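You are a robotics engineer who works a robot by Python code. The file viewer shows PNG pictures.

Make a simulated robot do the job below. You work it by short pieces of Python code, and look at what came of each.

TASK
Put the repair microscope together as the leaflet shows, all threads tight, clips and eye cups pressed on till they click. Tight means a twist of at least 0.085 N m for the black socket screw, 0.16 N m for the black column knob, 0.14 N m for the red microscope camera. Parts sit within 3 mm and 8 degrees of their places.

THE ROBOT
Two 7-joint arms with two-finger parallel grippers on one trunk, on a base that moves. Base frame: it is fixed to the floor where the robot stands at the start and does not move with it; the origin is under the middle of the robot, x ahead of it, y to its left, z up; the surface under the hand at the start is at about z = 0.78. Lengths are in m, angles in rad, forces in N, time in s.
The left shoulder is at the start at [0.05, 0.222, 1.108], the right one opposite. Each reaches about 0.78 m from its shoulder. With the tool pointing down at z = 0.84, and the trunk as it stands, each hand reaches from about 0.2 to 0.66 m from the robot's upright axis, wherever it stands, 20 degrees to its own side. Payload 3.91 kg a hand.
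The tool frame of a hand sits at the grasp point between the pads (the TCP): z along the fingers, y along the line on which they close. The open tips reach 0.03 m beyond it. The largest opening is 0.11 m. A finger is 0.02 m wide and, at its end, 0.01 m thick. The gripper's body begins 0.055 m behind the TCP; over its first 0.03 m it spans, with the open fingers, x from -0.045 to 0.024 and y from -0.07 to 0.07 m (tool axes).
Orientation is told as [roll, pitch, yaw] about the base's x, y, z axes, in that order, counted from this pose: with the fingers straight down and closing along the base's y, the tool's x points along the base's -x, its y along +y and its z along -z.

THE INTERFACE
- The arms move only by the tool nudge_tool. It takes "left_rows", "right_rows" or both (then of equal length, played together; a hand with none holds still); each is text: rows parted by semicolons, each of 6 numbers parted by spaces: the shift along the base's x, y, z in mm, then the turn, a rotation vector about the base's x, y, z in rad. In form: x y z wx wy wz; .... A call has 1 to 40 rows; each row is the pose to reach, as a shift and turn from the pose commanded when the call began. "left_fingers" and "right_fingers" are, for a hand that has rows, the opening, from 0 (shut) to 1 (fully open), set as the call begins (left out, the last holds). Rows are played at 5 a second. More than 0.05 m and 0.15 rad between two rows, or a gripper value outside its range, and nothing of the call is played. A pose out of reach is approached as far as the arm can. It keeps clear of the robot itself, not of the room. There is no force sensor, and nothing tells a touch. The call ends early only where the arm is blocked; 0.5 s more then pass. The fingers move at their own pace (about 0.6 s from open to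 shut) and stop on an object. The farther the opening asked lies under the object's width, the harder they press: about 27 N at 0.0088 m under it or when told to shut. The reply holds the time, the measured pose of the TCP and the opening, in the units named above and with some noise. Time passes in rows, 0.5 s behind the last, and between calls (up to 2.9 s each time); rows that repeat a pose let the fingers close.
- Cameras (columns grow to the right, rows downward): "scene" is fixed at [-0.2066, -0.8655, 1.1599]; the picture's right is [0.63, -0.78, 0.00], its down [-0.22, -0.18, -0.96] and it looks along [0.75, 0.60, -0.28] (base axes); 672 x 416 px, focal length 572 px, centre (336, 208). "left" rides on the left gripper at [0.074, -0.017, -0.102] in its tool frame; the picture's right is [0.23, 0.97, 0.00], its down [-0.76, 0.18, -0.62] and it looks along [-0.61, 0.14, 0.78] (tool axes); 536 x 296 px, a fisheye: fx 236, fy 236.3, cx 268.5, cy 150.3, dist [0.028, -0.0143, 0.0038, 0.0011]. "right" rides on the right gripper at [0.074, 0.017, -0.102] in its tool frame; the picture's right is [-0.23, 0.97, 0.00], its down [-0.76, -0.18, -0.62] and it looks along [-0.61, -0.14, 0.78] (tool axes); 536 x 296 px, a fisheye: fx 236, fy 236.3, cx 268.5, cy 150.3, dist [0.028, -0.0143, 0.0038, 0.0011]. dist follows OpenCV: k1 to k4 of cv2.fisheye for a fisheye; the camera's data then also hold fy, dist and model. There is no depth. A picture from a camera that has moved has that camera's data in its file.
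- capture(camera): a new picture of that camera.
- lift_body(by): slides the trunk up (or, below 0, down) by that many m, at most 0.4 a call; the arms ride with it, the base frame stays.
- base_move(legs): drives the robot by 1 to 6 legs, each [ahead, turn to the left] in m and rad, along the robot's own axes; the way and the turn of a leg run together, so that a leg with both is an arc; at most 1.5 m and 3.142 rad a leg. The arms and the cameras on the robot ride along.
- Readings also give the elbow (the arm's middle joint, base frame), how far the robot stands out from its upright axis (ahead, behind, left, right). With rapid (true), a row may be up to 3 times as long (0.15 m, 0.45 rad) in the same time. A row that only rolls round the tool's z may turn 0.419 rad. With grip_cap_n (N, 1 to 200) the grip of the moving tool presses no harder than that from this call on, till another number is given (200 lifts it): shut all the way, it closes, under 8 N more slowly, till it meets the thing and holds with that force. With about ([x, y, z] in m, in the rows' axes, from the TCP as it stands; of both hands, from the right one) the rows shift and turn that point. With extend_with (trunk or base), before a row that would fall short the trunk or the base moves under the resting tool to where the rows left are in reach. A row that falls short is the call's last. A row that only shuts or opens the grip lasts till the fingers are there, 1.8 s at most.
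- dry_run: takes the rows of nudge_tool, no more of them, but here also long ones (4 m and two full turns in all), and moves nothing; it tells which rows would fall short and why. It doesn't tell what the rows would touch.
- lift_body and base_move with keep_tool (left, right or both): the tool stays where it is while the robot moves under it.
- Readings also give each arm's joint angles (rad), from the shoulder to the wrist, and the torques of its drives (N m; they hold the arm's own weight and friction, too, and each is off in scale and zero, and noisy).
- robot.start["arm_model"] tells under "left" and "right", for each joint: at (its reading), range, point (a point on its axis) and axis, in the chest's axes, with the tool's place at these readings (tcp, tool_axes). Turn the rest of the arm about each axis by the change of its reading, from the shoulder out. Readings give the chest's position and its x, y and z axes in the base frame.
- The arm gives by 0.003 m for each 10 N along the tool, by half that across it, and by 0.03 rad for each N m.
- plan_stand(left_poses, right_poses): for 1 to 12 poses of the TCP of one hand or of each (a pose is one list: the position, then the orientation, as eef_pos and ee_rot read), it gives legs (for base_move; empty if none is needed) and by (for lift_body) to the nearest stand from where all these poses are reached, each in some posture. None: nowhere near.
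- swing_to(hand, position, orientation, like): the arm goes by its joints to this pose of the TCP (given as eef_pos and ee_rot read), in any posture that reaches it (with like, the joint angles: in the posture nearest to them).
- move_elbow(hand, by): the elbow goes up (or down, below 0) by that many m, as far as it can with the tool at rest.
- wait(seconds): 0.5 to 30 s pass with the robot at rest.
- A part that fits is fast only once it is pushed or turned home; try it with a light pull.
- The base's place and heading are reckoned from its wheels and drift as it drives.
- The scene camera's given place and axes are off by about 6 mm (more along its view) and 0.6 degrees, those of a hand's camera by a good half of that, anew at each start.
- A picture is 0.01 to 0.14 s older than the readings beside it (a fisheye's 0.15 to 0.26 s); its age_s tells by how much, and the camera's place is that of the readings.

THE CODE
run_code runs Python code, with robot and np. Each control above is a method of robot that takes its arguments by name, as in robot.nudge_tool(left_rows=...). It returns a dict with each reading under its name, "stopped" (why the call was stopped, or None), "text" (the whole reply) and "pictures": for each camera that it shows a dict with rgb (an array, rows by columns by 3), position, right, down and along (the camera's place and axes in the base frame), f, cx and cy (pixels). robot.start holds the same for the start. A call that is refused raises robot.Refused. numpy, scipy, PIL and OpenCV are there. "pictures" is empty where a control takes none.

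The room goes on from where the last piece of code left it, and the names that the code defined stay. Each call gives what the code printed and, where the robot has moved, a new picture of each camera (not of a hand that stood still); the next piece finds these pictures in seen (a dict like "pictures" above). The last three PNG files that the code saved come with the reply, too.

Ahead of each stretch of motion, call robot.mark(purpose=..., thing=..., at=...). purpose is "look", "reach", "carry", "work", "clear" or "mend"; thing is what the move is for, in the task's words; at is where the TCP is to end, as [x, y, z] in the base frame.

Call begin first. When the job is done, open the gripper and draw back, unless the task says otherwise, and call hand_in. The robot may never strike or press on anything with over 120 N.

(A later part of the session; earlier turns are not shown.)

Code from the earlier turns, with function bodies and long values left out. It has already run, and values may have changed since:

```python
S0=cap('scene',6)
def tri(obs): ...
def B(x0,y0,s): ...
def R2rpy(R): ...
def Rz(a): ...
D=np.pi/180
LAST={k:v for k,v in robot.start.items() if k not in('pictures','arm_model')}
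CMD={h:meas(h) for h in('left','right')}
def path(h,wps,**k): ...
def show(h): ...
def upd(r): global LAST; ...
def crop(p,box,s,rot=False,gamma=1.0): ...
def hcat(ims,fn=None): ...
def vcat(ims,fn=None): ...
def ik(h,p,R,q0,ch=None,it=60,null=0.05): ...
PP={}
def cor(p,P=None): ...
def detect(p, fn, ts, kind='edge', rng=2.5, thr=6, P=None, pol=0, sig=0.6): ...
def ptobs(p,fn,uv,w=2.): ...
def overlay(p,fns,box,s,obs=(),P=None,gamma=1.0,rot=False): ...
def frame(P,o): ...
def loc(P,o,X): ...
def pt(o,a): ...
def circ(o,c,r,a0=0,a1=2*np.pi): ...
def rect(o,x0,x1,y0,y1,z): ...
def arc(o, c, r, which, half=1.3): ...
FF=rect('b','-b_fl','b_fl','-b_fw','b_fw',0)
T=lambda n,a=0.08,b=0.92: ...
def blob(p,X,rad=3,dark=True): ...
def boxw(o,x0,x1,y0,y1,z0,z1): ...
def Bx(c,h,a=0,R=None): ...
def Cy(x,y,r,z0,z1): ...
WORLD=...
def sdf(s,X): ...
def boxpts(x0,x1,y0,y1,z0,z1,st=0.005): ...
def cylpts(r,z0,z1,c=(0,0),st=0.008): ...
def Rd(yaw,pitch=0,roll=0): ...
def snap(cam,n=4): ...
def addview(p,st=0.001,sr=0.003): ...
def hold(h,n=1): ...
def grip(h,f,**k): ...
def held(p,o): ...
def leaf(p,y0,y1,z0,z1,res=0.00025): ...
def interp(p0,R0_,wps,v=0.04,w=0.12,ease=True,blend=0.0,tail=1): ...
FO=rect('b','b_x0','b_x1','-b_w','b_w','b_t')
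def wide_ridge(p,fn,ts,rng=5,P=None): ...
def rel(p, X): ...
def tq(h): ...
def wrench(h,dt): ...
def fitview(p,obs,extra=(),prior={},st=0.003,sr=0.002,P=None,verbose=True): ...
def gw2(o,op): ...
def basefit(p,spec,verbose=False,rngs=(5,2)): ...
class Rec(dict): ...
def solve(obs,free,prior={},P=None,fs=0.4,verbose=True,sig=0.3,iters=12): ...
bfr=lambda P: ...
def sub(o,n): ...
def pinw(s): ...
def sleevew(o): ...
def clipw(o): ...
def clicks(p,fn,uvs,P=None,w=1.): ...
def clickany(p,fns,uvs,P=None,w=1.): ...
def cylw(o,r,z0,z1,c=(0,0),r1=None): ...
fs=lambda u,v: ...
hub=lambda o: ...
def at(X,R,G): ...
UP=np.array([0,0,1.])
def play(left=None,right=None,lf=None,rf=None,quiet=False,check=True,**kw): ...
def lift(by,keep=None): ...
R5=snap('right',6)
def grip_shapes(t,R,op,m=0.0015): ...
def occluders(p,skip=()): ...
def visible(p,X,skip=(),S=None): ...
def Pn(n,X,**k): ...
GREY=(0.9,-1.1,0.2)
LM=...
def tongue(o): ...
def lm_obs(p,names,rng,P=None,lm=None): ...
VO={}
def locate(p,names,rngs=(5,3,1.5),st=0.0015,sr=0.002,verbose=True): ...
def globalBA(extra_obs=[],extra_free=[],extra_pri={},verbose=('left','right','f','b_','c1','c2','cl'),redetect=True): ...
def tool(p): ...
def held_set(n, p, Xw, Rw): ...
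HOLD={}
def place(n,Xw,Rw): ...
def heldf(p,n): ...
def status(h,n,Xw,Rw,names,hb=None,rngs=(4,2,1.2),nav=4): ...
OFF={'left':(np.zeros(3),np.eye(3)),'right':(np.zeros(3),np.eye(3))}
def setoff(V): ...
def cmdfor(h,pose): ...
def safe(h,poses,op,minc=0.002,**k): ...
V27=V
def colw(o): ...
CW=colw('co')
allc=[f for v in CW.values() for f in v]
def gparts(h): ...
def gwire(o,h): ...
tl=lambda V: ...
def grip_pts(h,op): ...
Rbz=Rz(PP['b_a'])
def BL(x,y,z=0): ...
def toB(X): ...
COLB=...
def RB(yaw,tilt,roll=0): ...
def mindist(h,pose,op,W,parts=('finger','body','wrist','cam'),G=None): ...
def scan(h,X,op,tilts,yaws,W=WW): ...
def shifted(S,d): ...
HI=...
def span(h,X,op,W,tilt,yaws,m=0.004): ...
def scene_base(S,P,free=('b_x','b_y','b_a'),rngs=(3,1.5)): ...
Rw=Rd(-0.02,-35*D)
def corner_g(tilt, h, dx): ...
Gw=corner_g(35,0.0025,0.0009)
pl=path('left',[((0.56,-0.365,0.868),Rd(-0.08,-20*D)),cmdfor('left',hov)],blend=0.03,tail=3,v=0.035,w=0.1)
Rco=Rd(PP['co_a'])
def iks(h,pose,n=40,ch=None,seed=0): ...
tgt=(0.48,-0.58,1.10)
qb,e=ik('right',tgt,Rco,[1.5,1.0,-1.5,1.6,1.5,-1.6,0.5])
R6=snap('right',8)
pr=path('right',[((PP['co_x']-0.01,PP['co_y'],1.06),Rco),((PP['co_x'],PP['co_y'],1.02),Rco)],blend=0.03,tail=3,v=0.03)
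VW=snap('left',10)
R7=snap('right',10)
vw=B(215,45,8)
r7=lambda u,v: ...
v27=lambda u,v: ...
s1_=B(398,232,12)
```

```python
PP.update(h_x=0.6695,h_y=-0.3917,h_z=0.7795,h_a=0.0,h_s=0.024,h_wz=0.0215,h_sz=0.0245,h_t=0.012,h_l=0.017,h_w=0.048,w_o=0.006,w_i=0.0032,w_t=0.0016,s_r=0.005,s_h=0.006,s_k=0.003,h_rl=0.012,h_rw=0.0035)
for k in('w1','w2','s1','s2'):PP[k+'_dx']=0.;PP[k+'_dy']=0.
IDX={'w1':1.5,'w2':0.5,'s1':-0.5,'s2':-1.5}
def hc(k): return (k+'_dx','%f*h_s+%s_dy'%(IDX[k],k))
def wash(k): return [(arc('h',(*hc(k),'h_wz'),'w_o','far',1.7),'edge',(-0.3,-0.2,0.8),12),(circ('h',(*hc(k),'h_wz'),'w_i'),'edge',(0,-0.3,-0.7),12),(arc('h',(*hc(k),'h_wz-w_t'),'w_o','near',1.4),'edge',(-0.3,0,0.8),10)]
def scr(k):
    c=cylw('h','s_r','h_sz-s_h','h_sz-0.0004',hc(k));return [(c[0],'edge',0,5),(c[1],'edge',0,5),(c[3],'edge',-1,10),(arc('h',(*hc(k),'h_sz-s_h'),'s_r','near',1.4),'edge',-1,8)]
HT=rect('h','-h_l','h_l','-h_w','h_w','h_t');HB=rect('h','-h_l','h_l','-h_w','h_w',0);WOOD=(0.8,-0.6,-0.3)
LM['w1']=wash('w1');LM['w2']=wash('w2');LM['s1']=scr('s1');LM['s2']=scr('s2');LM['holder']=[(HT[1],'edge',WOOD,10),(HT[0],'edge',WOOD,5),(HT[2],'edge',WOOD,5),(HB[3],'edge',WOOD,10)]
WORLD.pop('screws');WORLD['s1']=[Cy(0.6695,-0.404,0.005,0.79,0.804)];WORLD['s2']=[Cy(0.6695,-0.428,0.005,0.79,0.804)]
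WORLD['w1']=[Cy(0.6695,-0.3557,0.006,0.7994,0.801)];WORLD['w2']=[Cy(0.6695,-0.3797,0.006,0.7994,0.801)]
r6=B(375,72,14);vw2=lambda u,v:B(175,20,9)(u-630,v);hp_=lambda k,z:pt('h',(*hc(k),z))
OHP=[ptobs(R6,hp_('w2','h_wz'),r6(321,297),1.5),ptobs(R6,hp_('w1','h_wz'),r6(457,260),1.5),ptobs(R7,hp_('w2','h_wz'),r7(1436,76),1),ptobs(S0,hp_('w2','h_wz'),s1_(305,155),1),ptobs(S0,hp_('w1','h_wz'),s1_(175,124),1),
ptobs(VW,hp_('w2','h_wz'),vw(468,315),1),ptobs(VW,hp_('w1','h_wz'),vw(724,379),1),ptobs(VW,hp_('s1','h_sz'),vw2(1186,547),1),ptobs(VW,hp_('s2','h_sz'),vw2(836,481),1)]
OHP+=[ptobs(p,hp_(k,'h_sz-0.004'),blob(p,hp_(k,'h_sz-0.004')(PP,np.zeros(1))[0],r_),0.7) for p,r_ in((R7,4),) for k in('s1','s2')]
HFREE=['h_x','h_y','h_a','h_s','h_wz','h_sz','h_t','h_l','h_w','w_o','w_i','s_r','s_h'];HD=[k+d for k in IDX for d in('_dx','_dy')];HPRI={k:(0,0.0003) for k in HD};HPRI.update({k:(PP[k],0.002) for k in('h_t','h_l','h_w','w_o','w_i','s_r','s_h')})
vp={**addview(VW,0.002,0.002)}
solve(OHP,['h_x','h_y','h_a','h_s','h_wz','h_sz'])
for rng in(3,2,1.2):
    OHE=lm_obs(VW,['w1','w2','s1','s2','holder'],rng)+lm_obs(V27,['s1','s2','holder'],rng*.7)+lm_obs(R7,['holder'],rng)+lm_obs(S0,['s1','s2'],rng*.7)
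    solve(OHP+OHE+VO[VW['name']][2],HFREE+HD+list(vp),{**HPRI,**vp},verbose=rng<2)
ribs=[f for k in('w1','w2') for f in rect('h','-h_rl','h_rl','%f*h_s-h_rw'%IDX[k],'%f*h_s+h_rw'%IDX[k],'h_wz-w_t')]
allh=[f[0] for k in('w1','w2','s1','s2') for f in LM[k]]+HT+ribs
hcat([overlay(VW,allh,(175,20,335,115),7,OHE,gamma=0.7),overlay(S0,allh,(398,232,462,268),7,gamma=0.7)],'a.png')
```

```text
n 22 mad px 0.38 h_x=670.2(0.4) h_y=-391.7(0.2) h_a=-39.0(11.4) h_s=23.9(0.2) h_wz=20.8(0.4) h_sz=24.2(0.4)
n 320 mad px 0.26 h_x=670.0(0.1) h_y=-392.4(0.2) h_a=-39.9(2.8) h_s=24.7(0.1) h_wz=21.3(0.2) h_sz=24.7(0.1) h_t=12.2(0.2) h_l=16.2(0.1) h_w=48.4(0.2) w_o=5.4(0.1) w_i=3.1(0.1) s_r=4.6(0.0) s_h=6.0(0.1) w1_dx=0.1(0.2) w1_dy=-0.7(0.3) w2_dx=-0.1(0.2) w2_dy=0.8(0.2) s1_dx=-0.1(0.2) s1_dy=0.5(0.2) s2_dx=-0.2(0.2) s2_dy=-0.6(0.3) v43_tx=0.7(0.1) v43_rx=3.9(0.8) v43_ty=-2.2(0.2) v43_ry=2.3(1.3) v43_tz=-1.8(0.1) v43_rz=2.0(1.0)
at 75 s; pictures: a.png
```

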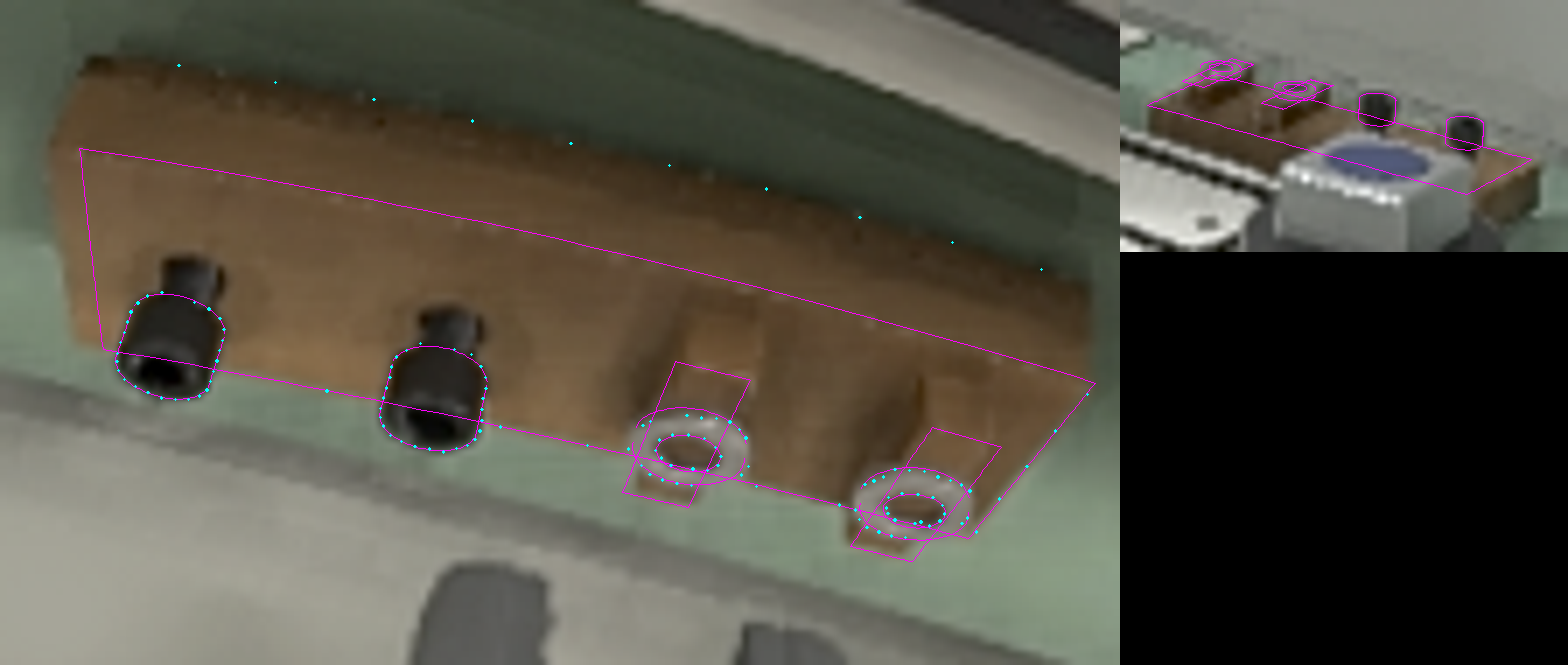

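```python
PP.update(h_rl=0.010,h_rw=0.0033)
def HP(k,z): return hp_(k,z)(PP,np.zeros(1))[0]
for k in('w1','w2'):WORLD[k]=[Cy(*HP(k,0)[:2],0.0055,0.7992,0.8008)]
for k in('s1','s2'):WORLD[k]=[Cy(*HP(k,0)[:2],0.0047,0.79,0.8042)]
WORLD['holder']=[Bx(loc(PP,'h',np.array([0,0,0.006])),(0.0165,0.05,0.006),PP['h_a'])]
VO[VW['name']]=(VW,['base','eye2','w1','w2','s1','s2'],VO[VW['name']][2],0.002,0.002)
setoff(VW);print(OFF['left'][0])
Rw=Rd(PP['h_a'],-35*D);Xw=HP('w2','h_wz-w_t/2')+Rz(PP['h_a'])@[0,-0.0003,0]
play(left=path('left',[cmdfor('left',at(Xw+UP*0.008,Rw,Gw))],v=0.008,tail=3),lf=0.0135/0.11)
V=snap('left',8);locate(V,['base','eye2','w1','w2','s1','s2'],st=0.002);setoff(V);t,R=tool(V)
print('grasp point - washer (holder axes)',(t+R@Gw-HP('w2','h_wz-w_t/2'))@Rz(PP['h_a'])*1000,OFF['left'][0])
def tipw(V,op):
    o=tl(V);F=[]
    for s in(1,-1):F+=boxw(o,-0.01,0.01,s*op/2,s*(op/2+0.01),0.01,0.0295)
    return F
Sx=snap('scene',6)
hcat([overlay(V,tipw(V,LAST['left_opening'])+[f[0] for k in('w1','w2','s1') for f in LM[k]],(215,65,325,135),9,gamma=0.7),overlay(Sx,tipw(V,LAST['left_opening']),(400,220,450,265),10,gamma=0.7)],'a.png')
```

```text
[-0.0004  0.0001 -0.0003]
left pos [ 0.6611 -0.3779  0.8385] rpy(deg) [ -0.3 -35.3  -2.1] open 0.0136 err mm [-0.1  1.4  2.8] deg [ 0.13 -0.04  0.44] q [ 1.22 -0.18 -1.86  0.97 -2.41  1.11 -1.56]
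v46 left exact [ 0.66   -0.3791  0.8372] rpy [ -0.29 -35.34  -2.13] err mm [-1.23  0.28  1.52] deg [ 0.17 -0.09  0.46] open 0.0136
n 176 mad px 0.27 v46_tx=1.2(0.1) v46_rx=5.5(0.6) v46_ty=-0.9(0.2) v46_ry=1.3(0.9) v46_tz=-1.6(0.1) v46_rz=2.8(0.9)
grasp point - washer (holder axes) [ 0.4401 -0.4272  8.1601] [-0.0001 -0.0001 -0.0002]
at 76 s; pictures: scene, left, a.png
```

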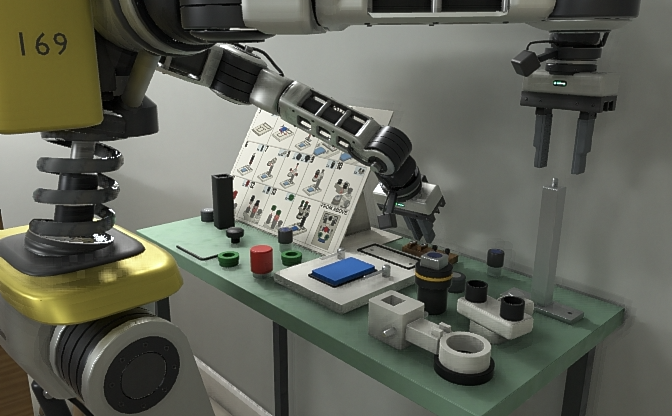

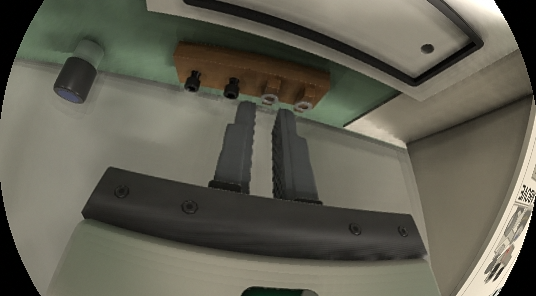

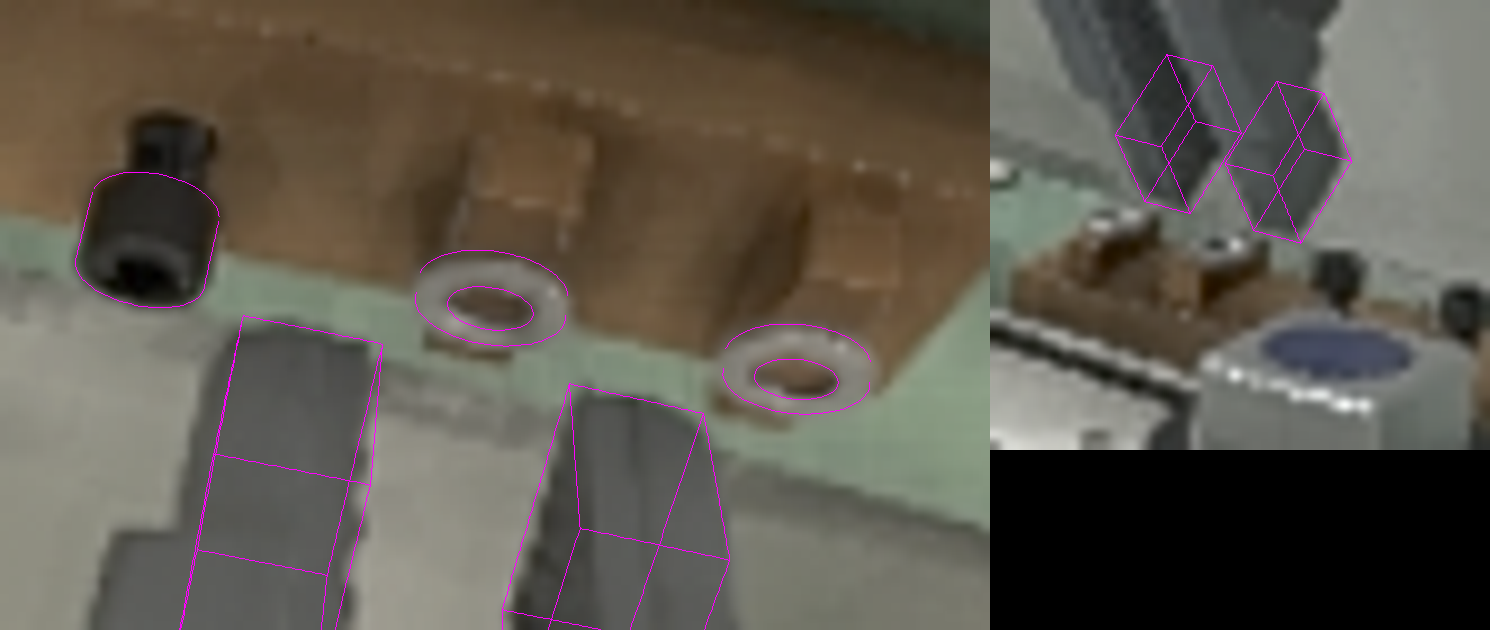

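```python
VW2=V
Xw=HP('w2','h_wz-w_t/2')+Rz(PP['h_a'])@[0,-0.0008,-0.0003]
play(left=path('left',[cmdfor('left',at(Xw,Rw,Gw))],v=0.005,tail=3))
V=snap('left',8);locate(V,['base','eye2','w1','s1','s2'],st=0.002);setoff(V);t,R=tool(V)
print('grasp point - washer (holder axes)',(t+R@Gw-HP('w2','h_wz-w_t/2'))@Rz(PP['h_a'])*1000,OFF['left'][0])
Sx=snap('scene',6)
hcat([overlay(V,[f[0] for k in('w1','w2','s1') for f in LM[k]],(215,75,325,135),9,gamma=0.7),overlay(Sx,tipw(V,LAST['left_opening']+0.0015),(400,220,450,265),10,gamma=0.7)],'a.png')
```

```text
left pos [ 0.66   -0.3786  0.8286] rpy(deg) [ -0.3 -35.3  -2.1] open 0.0136 err mm [-0.9  1.   1.4] deg [ 0.18 -0.3   0.59] q [ 1.2  -0.19 -1.87  0.94 -2.42  1.09 -1.56]
v48 left exact [ 0.6605 -0.3782  0.8292] rpy [ -0.26 -35.23  -2.18] err mm [-0.37  1.43  1.93] deg [ 0.25 -0.24  0.58] open 0.0136
n 143 mad px 0.25 v48_tx=0.5(0.1) v48_rx=4.9(0.6) v48_ty=-2.0(0.1) v48_ry=-1.0(0.9) v48_tz=-2.0(0.1) v48_rz=3.1(0.8)
grasp point - washer (holder axes) [ 0.3567 -0.6836  0.0567] [ 0.0001 -0.      0.0001]
at 78 s; pictures: scene, left, a.png
```

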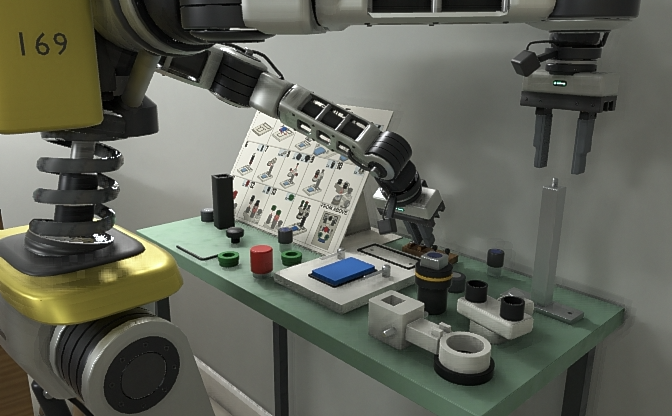

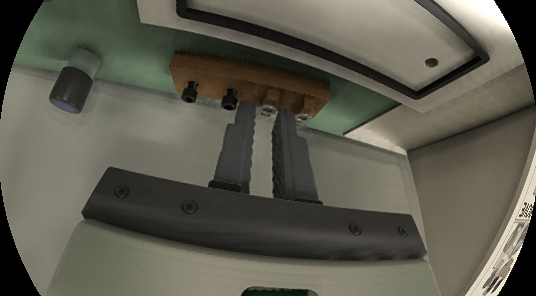

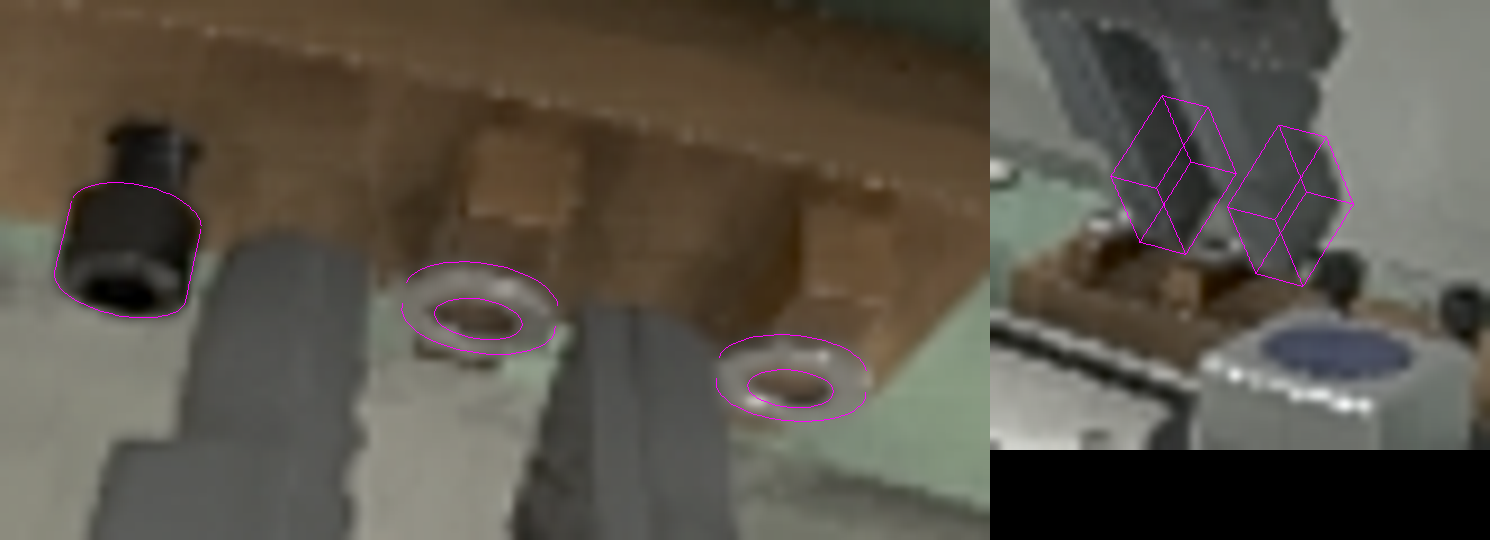

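```python
VW3=V
p0,R_=CMD['left']
play(left=[(p0+[0,0.0005,0],R_)]*7,lf=0.0,grip_cap_n=10)
V=snap('left',8);locate(V,['base','eye2','w1','s1','s2'],st=0.002);setoff(V);t,R=tool(V);VW4=V
Pn('hw',HP('w2','h_wz'),rx=0.,ry=0.)
def washw(o): return [(arc(o,(0,0,0),'w_o','far',1.2),'edge',(-0.3,-0.2,0.8),10),(circ(o,(0,0,0),'w_i'),'edge',(0,-0.3,-0.7),12),(arc(o,(0,0,'-w_t'),'w_o','near',1.2),'edge',(-0.3,0,0.8),10)]
for rng in(2.5,1.2):
    O=[detect(V,f,T(n),'edge',rng,1.5,pol=pol) for f,k,pol,n in washw('hw')];solve(O,['hw_x','hw_y'])
print(HP('w2','h_wz'))
overlay(V,[f[0] for f in washw('hw')],(235,85,315,135),12,O,gamma=0.7).save('a.png')
```

```text
left pos [ 0.6617 -0.3765  0.8293] rpy(deg) [ -0.5 -35.   -2.5] open 0.0107 err mm [0.8 2.6 2.1] deg [0.06 0.05 0.09] q [ 1.2  -0.18 -1.87  0.94 -2.42  1.08 -1.57]
v50 left exact [ 0.6616 -0.3768  0.8285] rpy [ -0.58 -35.06  -2.48] err mm [0.69 2.36 1.29] deg [ 0.01 -0.06  0.1 ] open 0.0107
n 148 mad px 0.23 v50_tx=0.2(0.1) v50_rx=6.1(0.6) v50_ty=-2.6(0.1) v50_ry=-0.8(0.8) v50_tz=-1.2(0.1) v50_rz=2.7(0.8)
n 18 mad px 0.98 hw_x=668.4(0.2) hw_y=-378.3(0.1)
n 16 mad px 0.56 hw_x=667.5(0.2) hw_y=-378.6(0.2)
[ 0.6704 -0.3793  0.8008]
at 80 s; pictures: scene, a.png
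```

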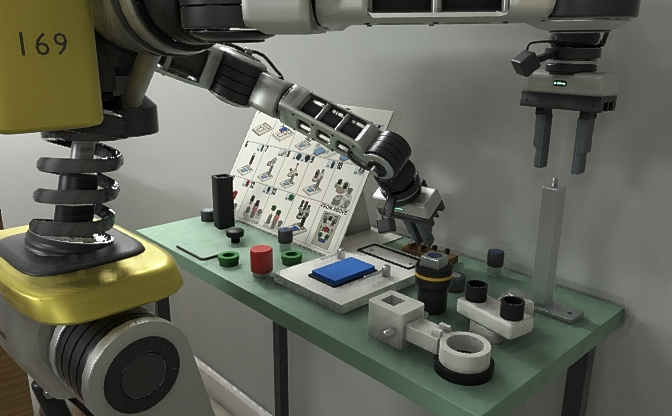

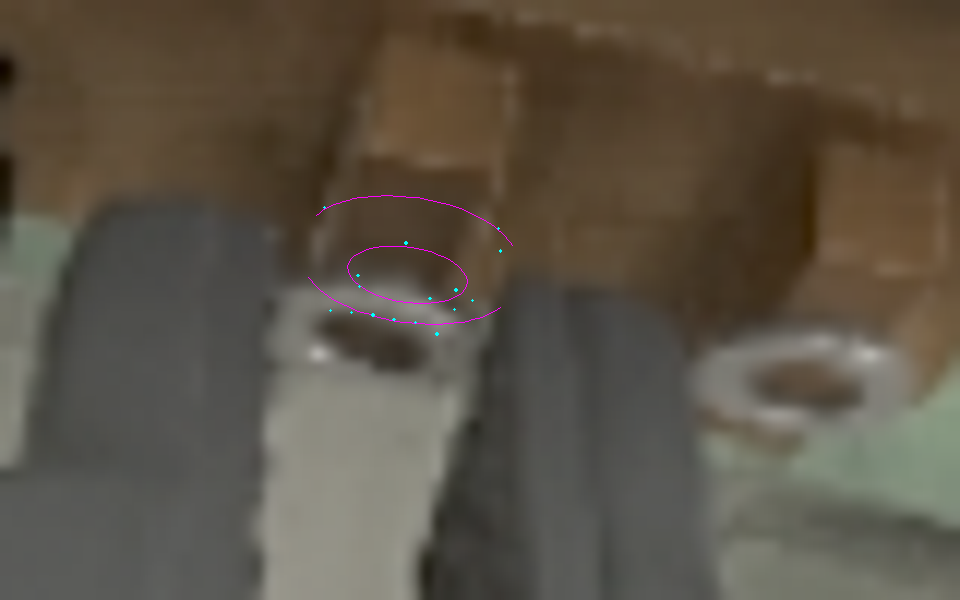

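```python
Rx_=snap('right',12);Sx=snap('scene',12)
hcat([crop(Rx_,(420,25,470,70),14,gamma=0.7),crop(Sx,(405,228,445,262),16,gamma=0.7)],'a.png')
vcat([crop(VW3,(245,90,300,125),14,gamma=0.7),crop(VW4,(245,90,300,125),14,gamma=0.7)],'b.png')
```

```text
v51 right exact [ 0.5933 -0.6265  1.0212] rpy [-0.07 -0.01 -9.46] err mm [-0.75 -1.04  1.23] deg [-0.07  0.   -0.04] open 0.0436
at 80 s; pictures: a.png, b.png
```

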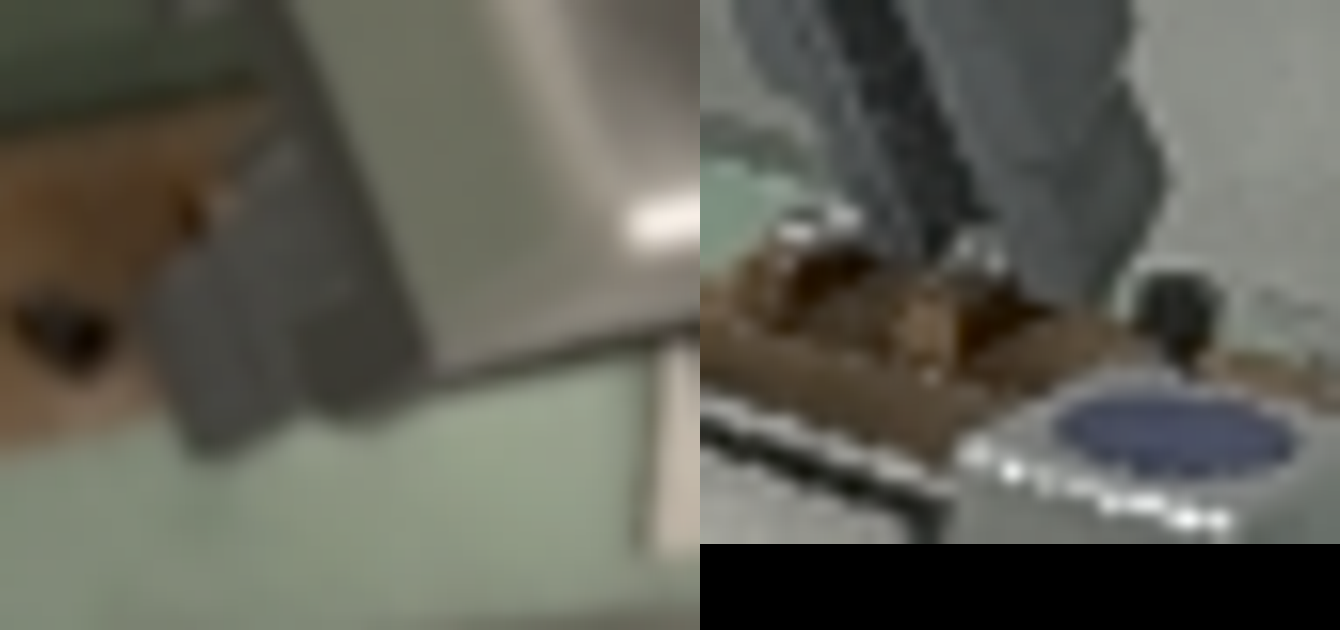

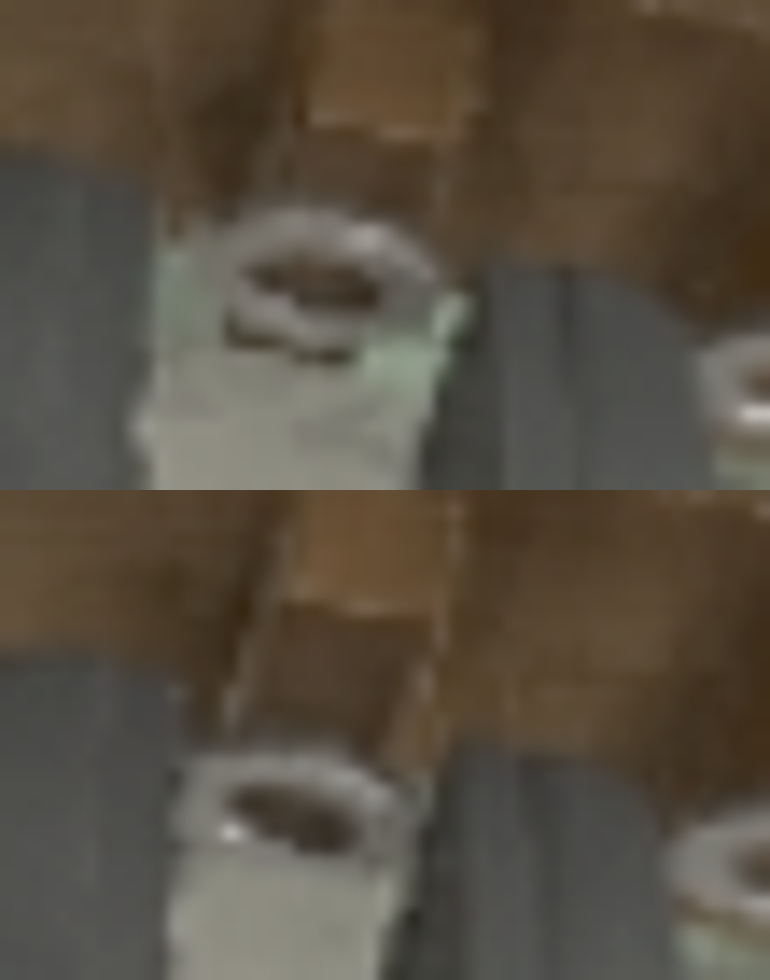

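```python
WORLD.pop('w2');LM.pop('w2')
for n in VO:VO[n]=(VO[n][0],[a for a in VO[n][1] if a!='w2'],*VO[n][2:])
p0,R_=CMD['left'];Rwl=RB(0,35);Gw2=corner_g(35,0.0049,0.0009)
wait_l=at(BL(-0.075,0.045,0.06),Rwl,Gw2)
pl=path('left',[(p0+UP*0.025,R_),at(BL(0.01,0.0,0.055),Rd(-0.1,-35*D),Gw2),wait_l],blend=0.012,v=0.025,tail=2)
safe('left',pl[1:],0.011)
# column: measure from the hover picture
LM['column']=[(CW['foot'][0],'edge',GREY,6),(CW['foot'][2],'edge',GREY,6),(CW['foot'][1],'edge',GREY,10),(CW['holes'][0],'edge',-1,10),(CW['holes'][1],'edge',-1,10)]
locate(R7,['base','eye2','fk2','column','holder']);setoff(R7);print(OFF['right'][0])
overlay(R7,allc,(215,10,325,125),7).save('a.png')
```

```text
left 11 rows; near:  | ik err 0.0000 margin 0.26 q_end [ 1.47  0.05 -2.07  1.89 -2.44  1.39 -1.06]
n 90 mad px 0.27 v44_tx=-0.6(0.6) v44_rx=-0.0(1.6) v44_ty=-1.5(0.6) v44_ry=-0.0(1.7) v44_tz=-0.4(0.3) v44_rz=0.3(0.7)
[-0.0013 -0.0025  0.0008]
at 80 s; pictures: a.png
```

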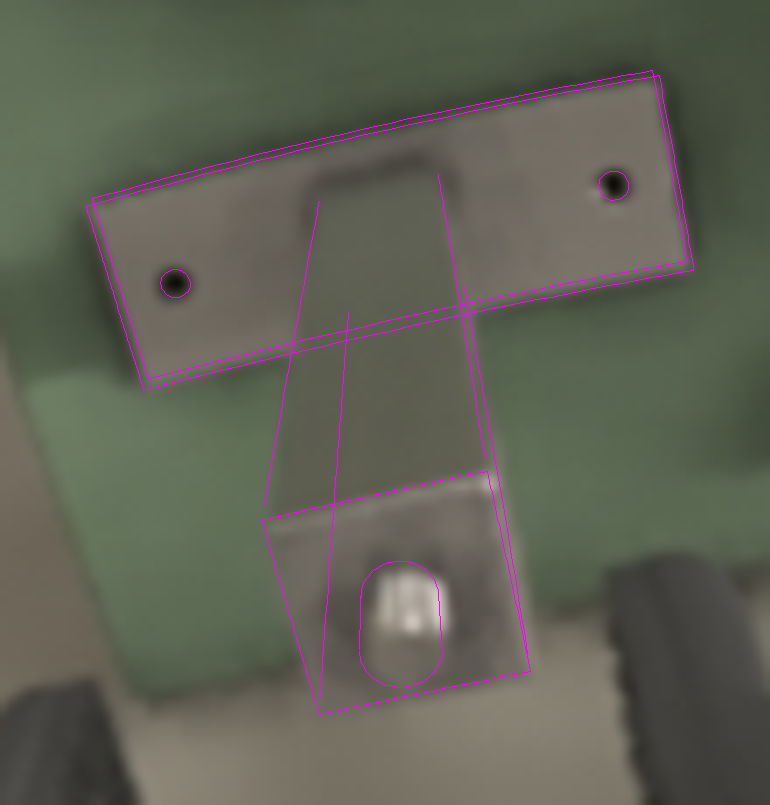

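```python
gco=(np.array([PP['co_x'],PP['co_y']+0.0003,0.950]),Rco)
pr=path('right',[cmdfor('right',(gco[0]+UP*0.04,Rco)),cmdfor('right',gco)],v=0.015,tail=1)
robot.mark(purpose='carry',thing='washer',at=wait_l[0].tolist())
play(left=pl,right=pr)
robot.mark(purpose='reach',thing='column',at=gco[0].tolist())
t0=tq('right');grip('right',0.0)
VL=snap('left',8);VR=snap('right',8);locate(VR,['eye2','column','holder']);setoff(VR);print(OFF['right'][0])
hcat([crop(VL,(235,85,315,135),9,gamma=0.7),overlay(VR,allc,(205,10,335,170),4.5)],'a.png')
```

```text
left pos [ 0.5082 -0.3034  0.8825] rpy(deg) [ -0.  -35.1  -7.8] open 0.0107 err mm [-2.3  2.4 -0. ] deg [-0.01 -0.06  0.61] q [ 1.31  0.13 -1.93  1.91 -2.54  1.5  -1.19]
right pos [ 0.5957 -0.6238  0.9489] rpy(deg) [-0.1  0.1 -9.5] open 0.0436 err mm [ 0.4 -1.1 -0.3] deg [-0.13  0.06 -0.04] q [ 1.48  0.95 -1.66  1.43  1.54 -1.4   0.54]
right pos [ 0.5956 -0.6243  0.9489] rpy(deg) [ 0.1  0.  -9.5] open 0.0237 err mm [ 0.3 -1.6 -0.3] deg [-0.02 -0.02 -0.04] q [ 1.48  0.95 -1.66  1.43  1.54 -1.4   0.54]
v53 left exact [ 0.5094 -0.3035  0.8836] rpy [  0.07 -35.15  -8.02] err mm [-1.1   2.27  1.06] deg [ 0.04 -0.16  0.48] open 0.0107
v54 right exact [ 0.5942 -0.6229  0.9487] rpy [-0.03  0.12 -9.47] err mm [-1.18 -0.22 -0.52] deg [-0.09  0.11 -0.05] open 0.0237
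n 76 mad px 0.30 v54_tx=0.2(0.5) v54_rx=-0.8(1.2) v54_ty=-1.8(0.4) v54_ry=0.3(1.8) v54_tz=0.9(0.3) v54_rz=-0.1(0.7)
[-0.001  -0.0021  0.0003]
at 83 s; pictures: scene, right, left, a.png
```

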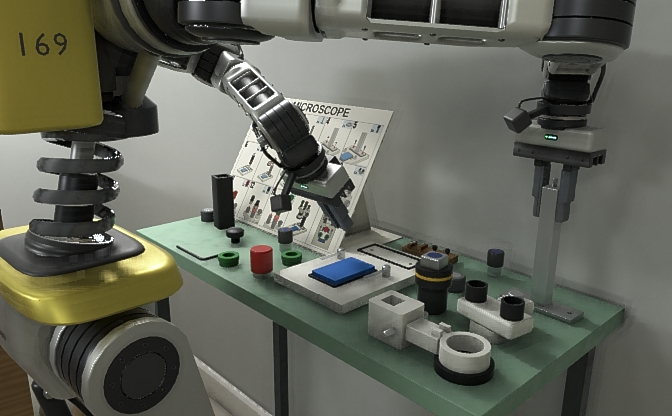

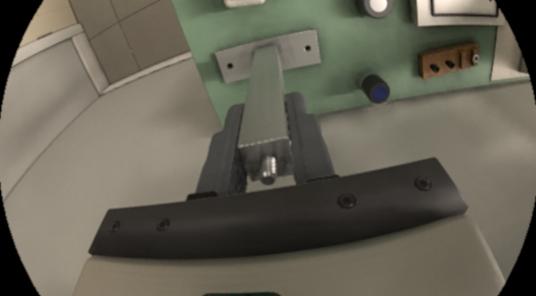

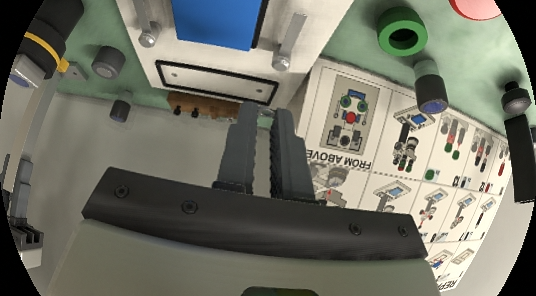

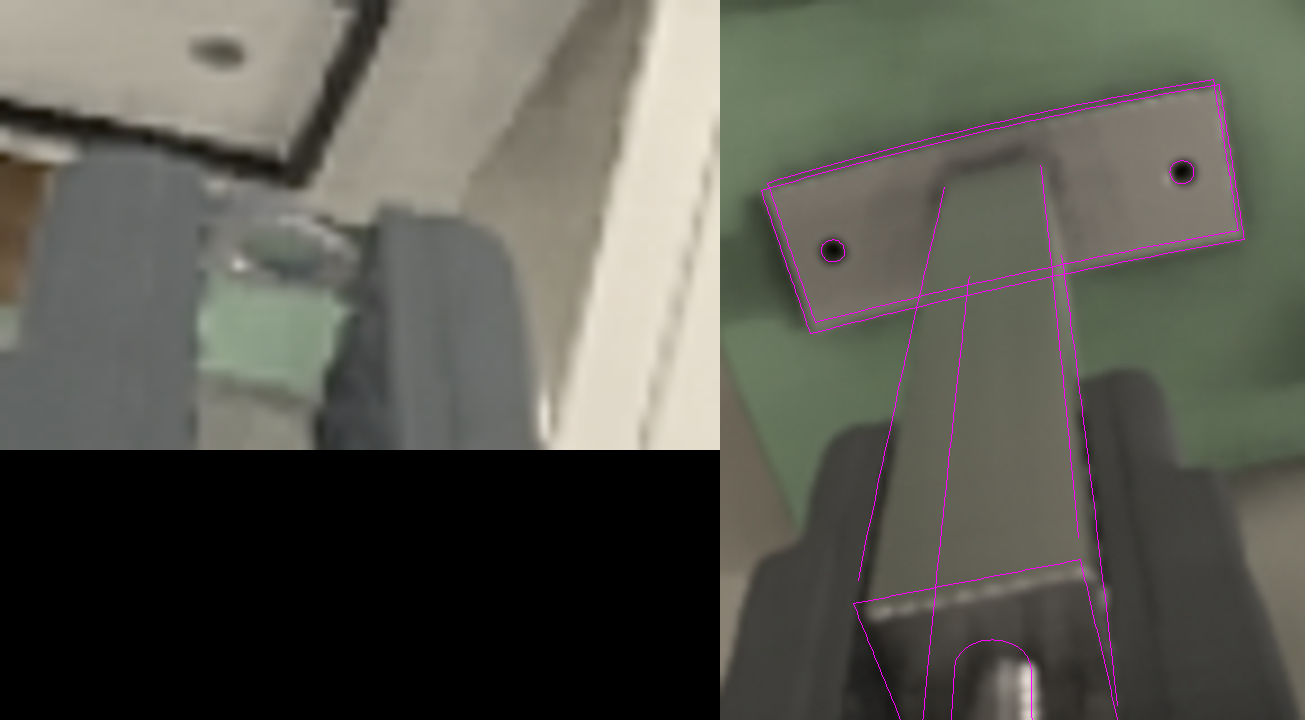

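```python
held_set('col',VR,*frame(PP,'co'));print(HOLD['col'][0])
WORLD.pop('column');COLLM=LM.pop('column')
for n in VO:VO[n]=(VO[n][0],[a for a in VO[n][1] if a!='column'],*VO[n][2:])
p0,R_=CMD['right'];ph,Rh=cmdfor('right',place('col',BL(0,0,0.012),Rbz))
pr=path('right',[(p0+UP*0.045,R_),(ph+UP*0.016,Rh),(ph,Rh)],blend=0.012,v=0.03,tail=3)
g,Rg=HOLD['col'];hp=np.vstack([boxpts(-.02,.02,-.057,.057,0,0.008),boxpts(-.012,.012,-.012,.012,0.008,0.186)])@Rg.T+g
safe('right',pr[1:],0.024,held=hp)
robot.mark(purpose='carry',thing='column',at=(ph-UP*0.012).tolist())
play(right=pr)
print(tq('right'))
VR=snap('right',8);VL=snap('left',8);Sx=snap('scene',4)
def heldboxes(n,bs):
    g,Rg=HOLD[n];return [Bx(g+Rg@c,h_,R=Rg) for c,h_ in bs]
VR['heldbox']=heldboxes('col',[((0,0,0.004),(0.022,0.059,0.005)),((0,0,0.1),(0.013,0.013,0.1))])
locate(VR,['base','mat','eye2','fk2','holder','s1','s2','w1']);setoff(VR)
t,R=tool(VR);Pn('co',t+R@g,a=PP['b_a'],rx=0.,ry=0.)
for rng in(3,1.5):
    O=[detect(VR,f,T(n),'edge',rng,2,pol=(pol if pol==-1 else 0)) for f,k,pol,n in COLLM[3:]];solve(O,['co_x','co_y','co_a'])
print('foot vs seat',toB(frame(PP,'co')[0])*1000,(PP['co_a']-PP['b_a'])/D,'pred',toB(t+R@g)*1000,'tool',R2rpy(R)/D)
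VL['world']={**WORLD,'col':shifted(COLB,UP*0.012)};locate(VL,['base','mat','cup2','eye1','eye2','fk2'])
hcat([overlay(VR,allc+FF,(205,10,335,110),6),overlay(VL,allc+FF,(140,45,295,150),5)],'a.png')
```

```text
[-0.0002 -0.0005  0.17  ]
right 15 rows; near: held-base 11.8@11 | ik err 0.0000 margin 0.49 q_end [ 1.55  0.44 -1.66  1.58  1.55 -1.47  1.18]
right pos [ 0.5895 -0.3608  0.9789] rpy(deg) [ 0.1 -0.1 -8.7] open 0.0237 err mm [ 0.6 -0.8 -0.3] deg [ 0.02 -0.14 -0.21] q [ 1.53  0.44 -1.63  1.58  1.53 -1.49  1.19]
[17.43 -0.16  7.47  0.92  0.09  0.05 -0.07]
v55 right exact [ 0.5884 -0.3595  0.9783] rpy [ 0.17 -0.16 -8.48] err mm [-0.49  0.47 -0.93] deg [ 0.07 -0.19 -0.03] open 0.0237
v56 left exact [ 0.5098 -0.3037  0.8834] rpy [  0.05 -35.12  -8.01] err mm [-0.72  2.14  0.9 ] deg [ 0.02 -0.13  0.47] open 0.0107
n 62 mad px 0.29 v55_tx=-0.2(0.5) v55_rx=-0.4(1.6) v55_ty=-1.7(0.5) v55_ry=-0.5(1.7) v55_tz=-0.9(0.4) v55_rz=2.4(0.9)
n 14 mad px 0.56 co_x=586.7(0.2) co_y=-360.6(0.2) co_a=-139.4(3.9)
n 17 mad px 0.37 co_x=586.9(0.1) co_y=-360.5(0.2) co_a=-141.4(3.4)
foot vs seat [-0.981   2.1701  9.8404] 0.356364329850847 pred [1.1977 1.7423 9.8404] tool [ 0.1544 -0.1884 -8.3401]
n 118 mad px 0.38 v56_tx=1.1(0.2) v56_rx=0.8(0.7) v56_ty=-1.0(0.2) v56_ry=2.4(1.2) v56_tz=-1.0(0.2) v56_rz=-1.4(0.7)
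at 86 s; pictures: scene, right, a.png
```

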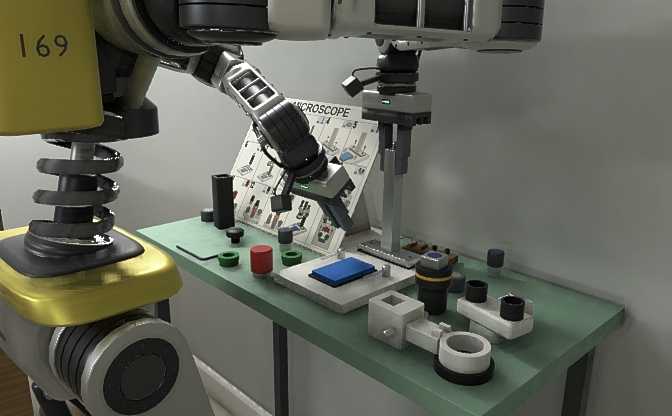

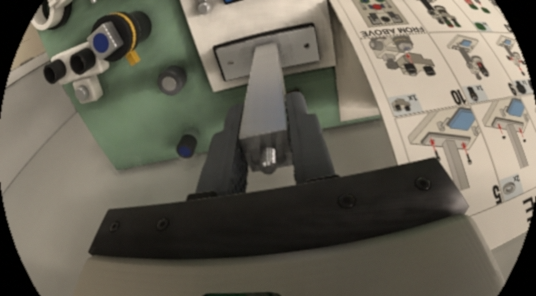

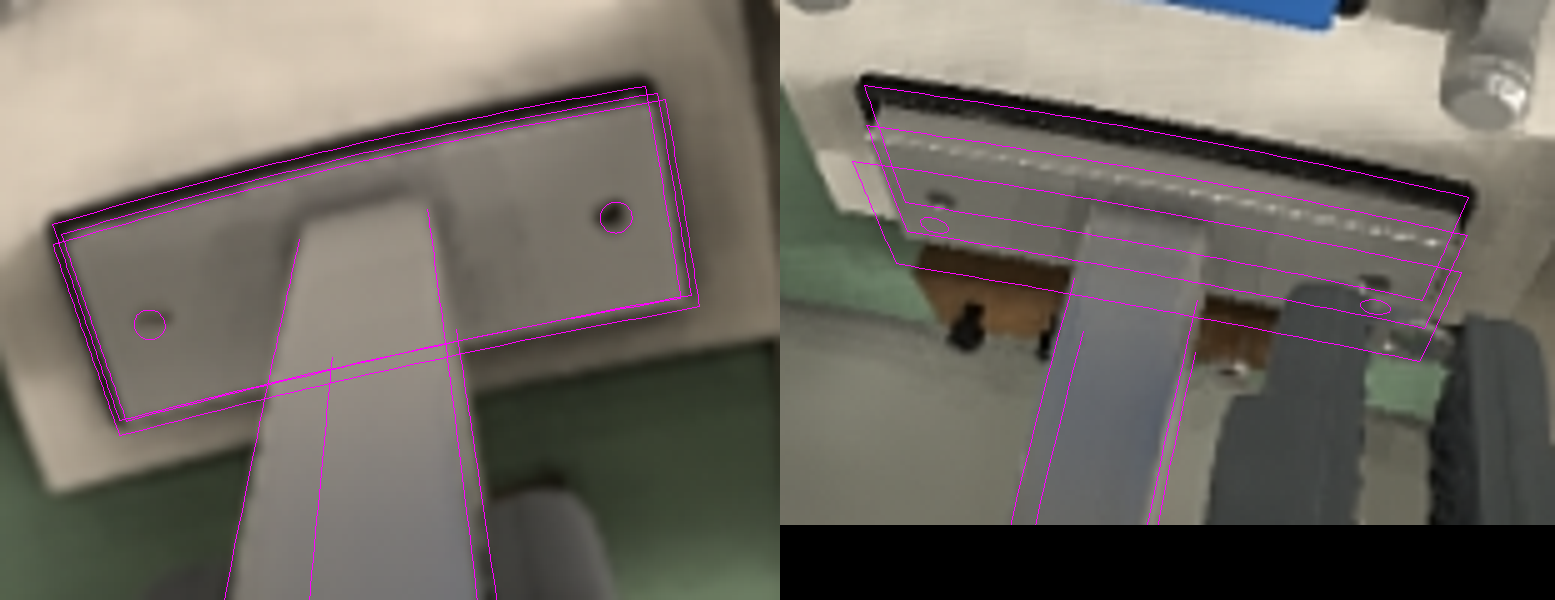

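```python
vl=lambda u,v:B(140,45,5)(u-780,v);vr=B(205,10,6)
hL=pt('co',(0,0.045,'co_ft'));hR=pt('co',(0,-0.045,'co_ft'))
O=[ptobs(VL,hR,vl(940,200)),ptobs(VL,hL,vl(1374,283)),ptobs(VR,hR,vr(151,319)),ptobs(VR,hL,vr(613,215))]
solve(O,['co_x','co_y','co_z','co_a'],fs=2);print(toB(frame(PP,'co')[0])*1000,(PP['co_a']-PP['b_a'])/D)
for rng in(2,1.2):
    O2=[detect(VR,CW['foot'][3],T(14),'edge',rng,3,pol=1),detect(VR,CW['foot'][0],T(6),'edge',rng,3,pol=1),detect(VR,CW['foot'][2],T(6),'edge',rng,3,pol=1),detect(VL,CW['foot'][1],T(6,0.15,0.35),'edge',rng,3,pol=1)]
    solve(O+O2,['co_x','co_y','co_z','co_a']);print(toB(frame(PP,'co')[0])*1000,(PP['co_a']-PP['b_a'])/D)
hcat([overlay(VR,CW['foot']+CW['holes']+FF+FO,(205,10,345,100),5.5,O2),overlay(VL,CW['foot']+CW['holes']+CW['bot'][3:]+FO,(140,45,295,125),5,O2)],'a.png')
hcat([overlay(Sx,CW['foot']+CW['bot']+CW['top']+CW['vert']+FF,(350,225,430,275),10),overlay(Sx,CW['top']+CW['vert']+CW['stud'],(375,120,425,190),7)],'b.png')
```

```text
n 8 mad px 0.22 co_x=587.4(0.1) co_y=-361.2(0.1) co_z=801.5(0.2) co_a=-148.6(2.5)
[-0.3502  1.4854  3.9536] -0.06114959637400923
n 40 mad px 0.39 co_x=587.0(0.1) co_y=-361.4(0.1) co_z=801.0(0.2) co_a=-147.9(2.7)
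[-0.7342  1.2866  3.5172] -0.0211429485214775
n 40 mad px 0.38 co_x=587.0(0.1) co_y=-361.4(0.1) co_z=801.0(0.2) co_a=-148.4(2.7)
[-0.7372  1.2969  3.5273] -0.04522354038891441
at 86 s; pictures: a.png, b.png
```

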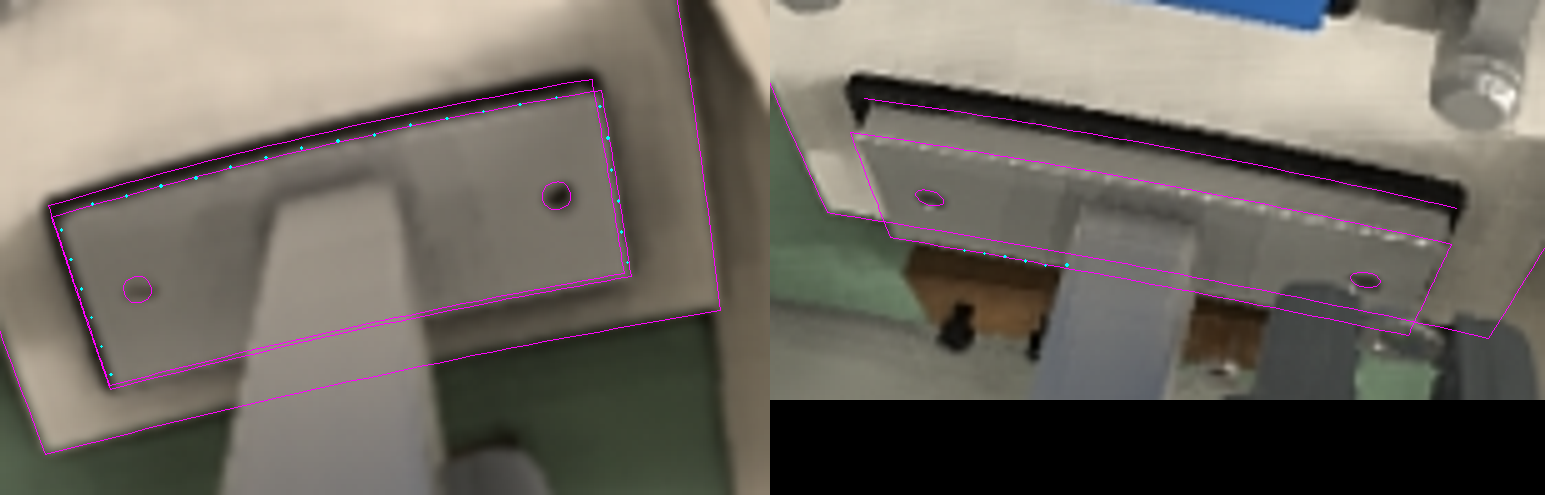

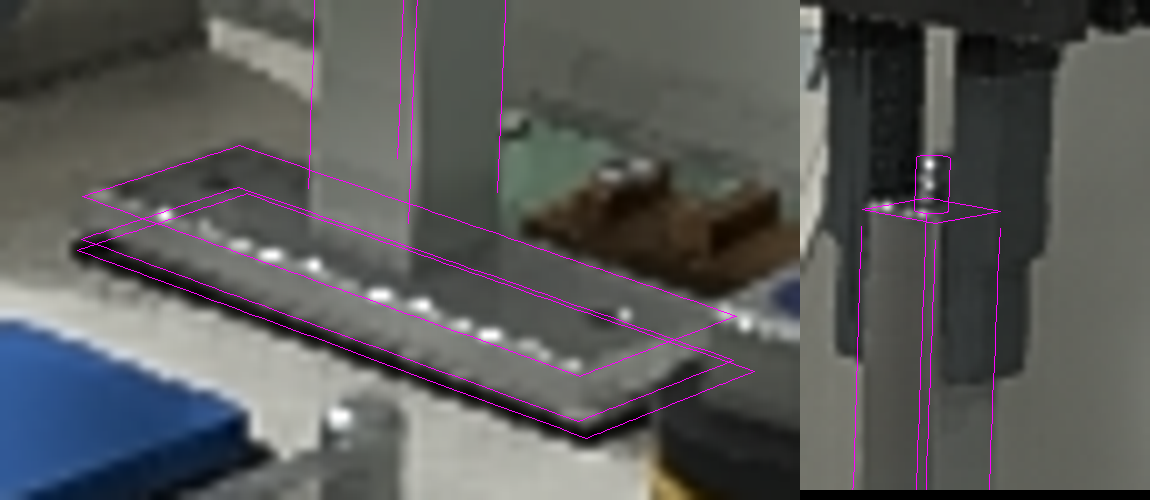

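```python
print(LAST['right_opening'],tq('right'))
p0,R_=CMD['right'];c=Rbz@np.array([0.0005,-0.0014,0])
play(right=[(p0,R_),(p0+UP*0.002,R_),(p0+UP*0.0025+c*0.6,R_)]+[(p0+UP*0.0025+c,R_)]*4,rf=0.0,grip_cap_n=200)
print(tq('right'),LAST['left_opening'])
def footfit():
    global VR,VL
    hb_=VR.get('heldbox');VR=snap('right',8);VR['heldbox']=hb_;VL=snap('left',8);VL['world']={**WORLD,'col':shifted(COLB,UP*0.005)}
    locate(VR,['base','mat','eye2','fk2','holder','s1','s2','w1'],verbose=False);locate(VL,['base','mat','cup2','eye1','eye2','fk2'],verbose=False)
    for rng in(3,2,1.2):
        O=[detect(VR,CW['foot'][3],T(14),'edge',rng,3,pol=1),detect(VR,CW['foot'][0],T(6),'edge',rng,3,pol=1),detect(VR,CW['foot'][2],T(6),'edge',rng,3,pol=1),detect(VL,CW['foot'][1],T(6,0.15,0.35),'edge',rng,3,pol=1)]
        O+=[ptobs(p,f,blob(p,f(PP,np.zeros(1))[0],3.5),2) for p in(VL,VR) for f in(hL,hR)]
        solve(O,['co_x','co_y','co_z','co_a'],verbose=False)
    print('foot',toB(frame(PP,'co')[0])*1000,(PP['co_a']-PP['b_a'])/D)
    hcat([overlay(VR,CW['foot']+CW['holes'],(205,10,345,100),5,O),overlay(VL,CW['foot']+CW['holes'],(140,45,295,125),5,O)],'a.png')
Pn('co',BL(0,0,0.006));footfit()
```

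```text
0.0237 [17.43 -0.16  7.47  0.92  0.09  0.05 -0.07]
right pos [ 0.5888 -0.3612  0.981 ] rpy(deg) [ 0.1 -0.2 -8.7] open 0.0237 err mm [-0.4  0.2 -0.7] deg [ 0.   -0.25 -0.21] q [ 1.53  0.44 -1.63  1.59  1.53 -1.5   1.19]
[16.57  0.21  7.28  0.8   0.1   0.09 -0.06] 0.0107
v58 right exact [ 0.5869 -0.3613  0.9809] rpy [ 0.13 -0.23 -8.61] err mm [-2.22  0.07 -0.82] deg [ 0.01 -0.26 -0.16] open 0.0237
v59 left exact [ 0.5098 -0.3036  0.8834] rpy [  0.06 -35.12  -8.01] err mm [-0.72  2.16  0.91] deg [ 0.03 -0.13  0.48] open 0.0107
foot [-0.9872  1.0279  7.4409] -0.1095340004844892
at 88 s; pictures: scene, a.png
```

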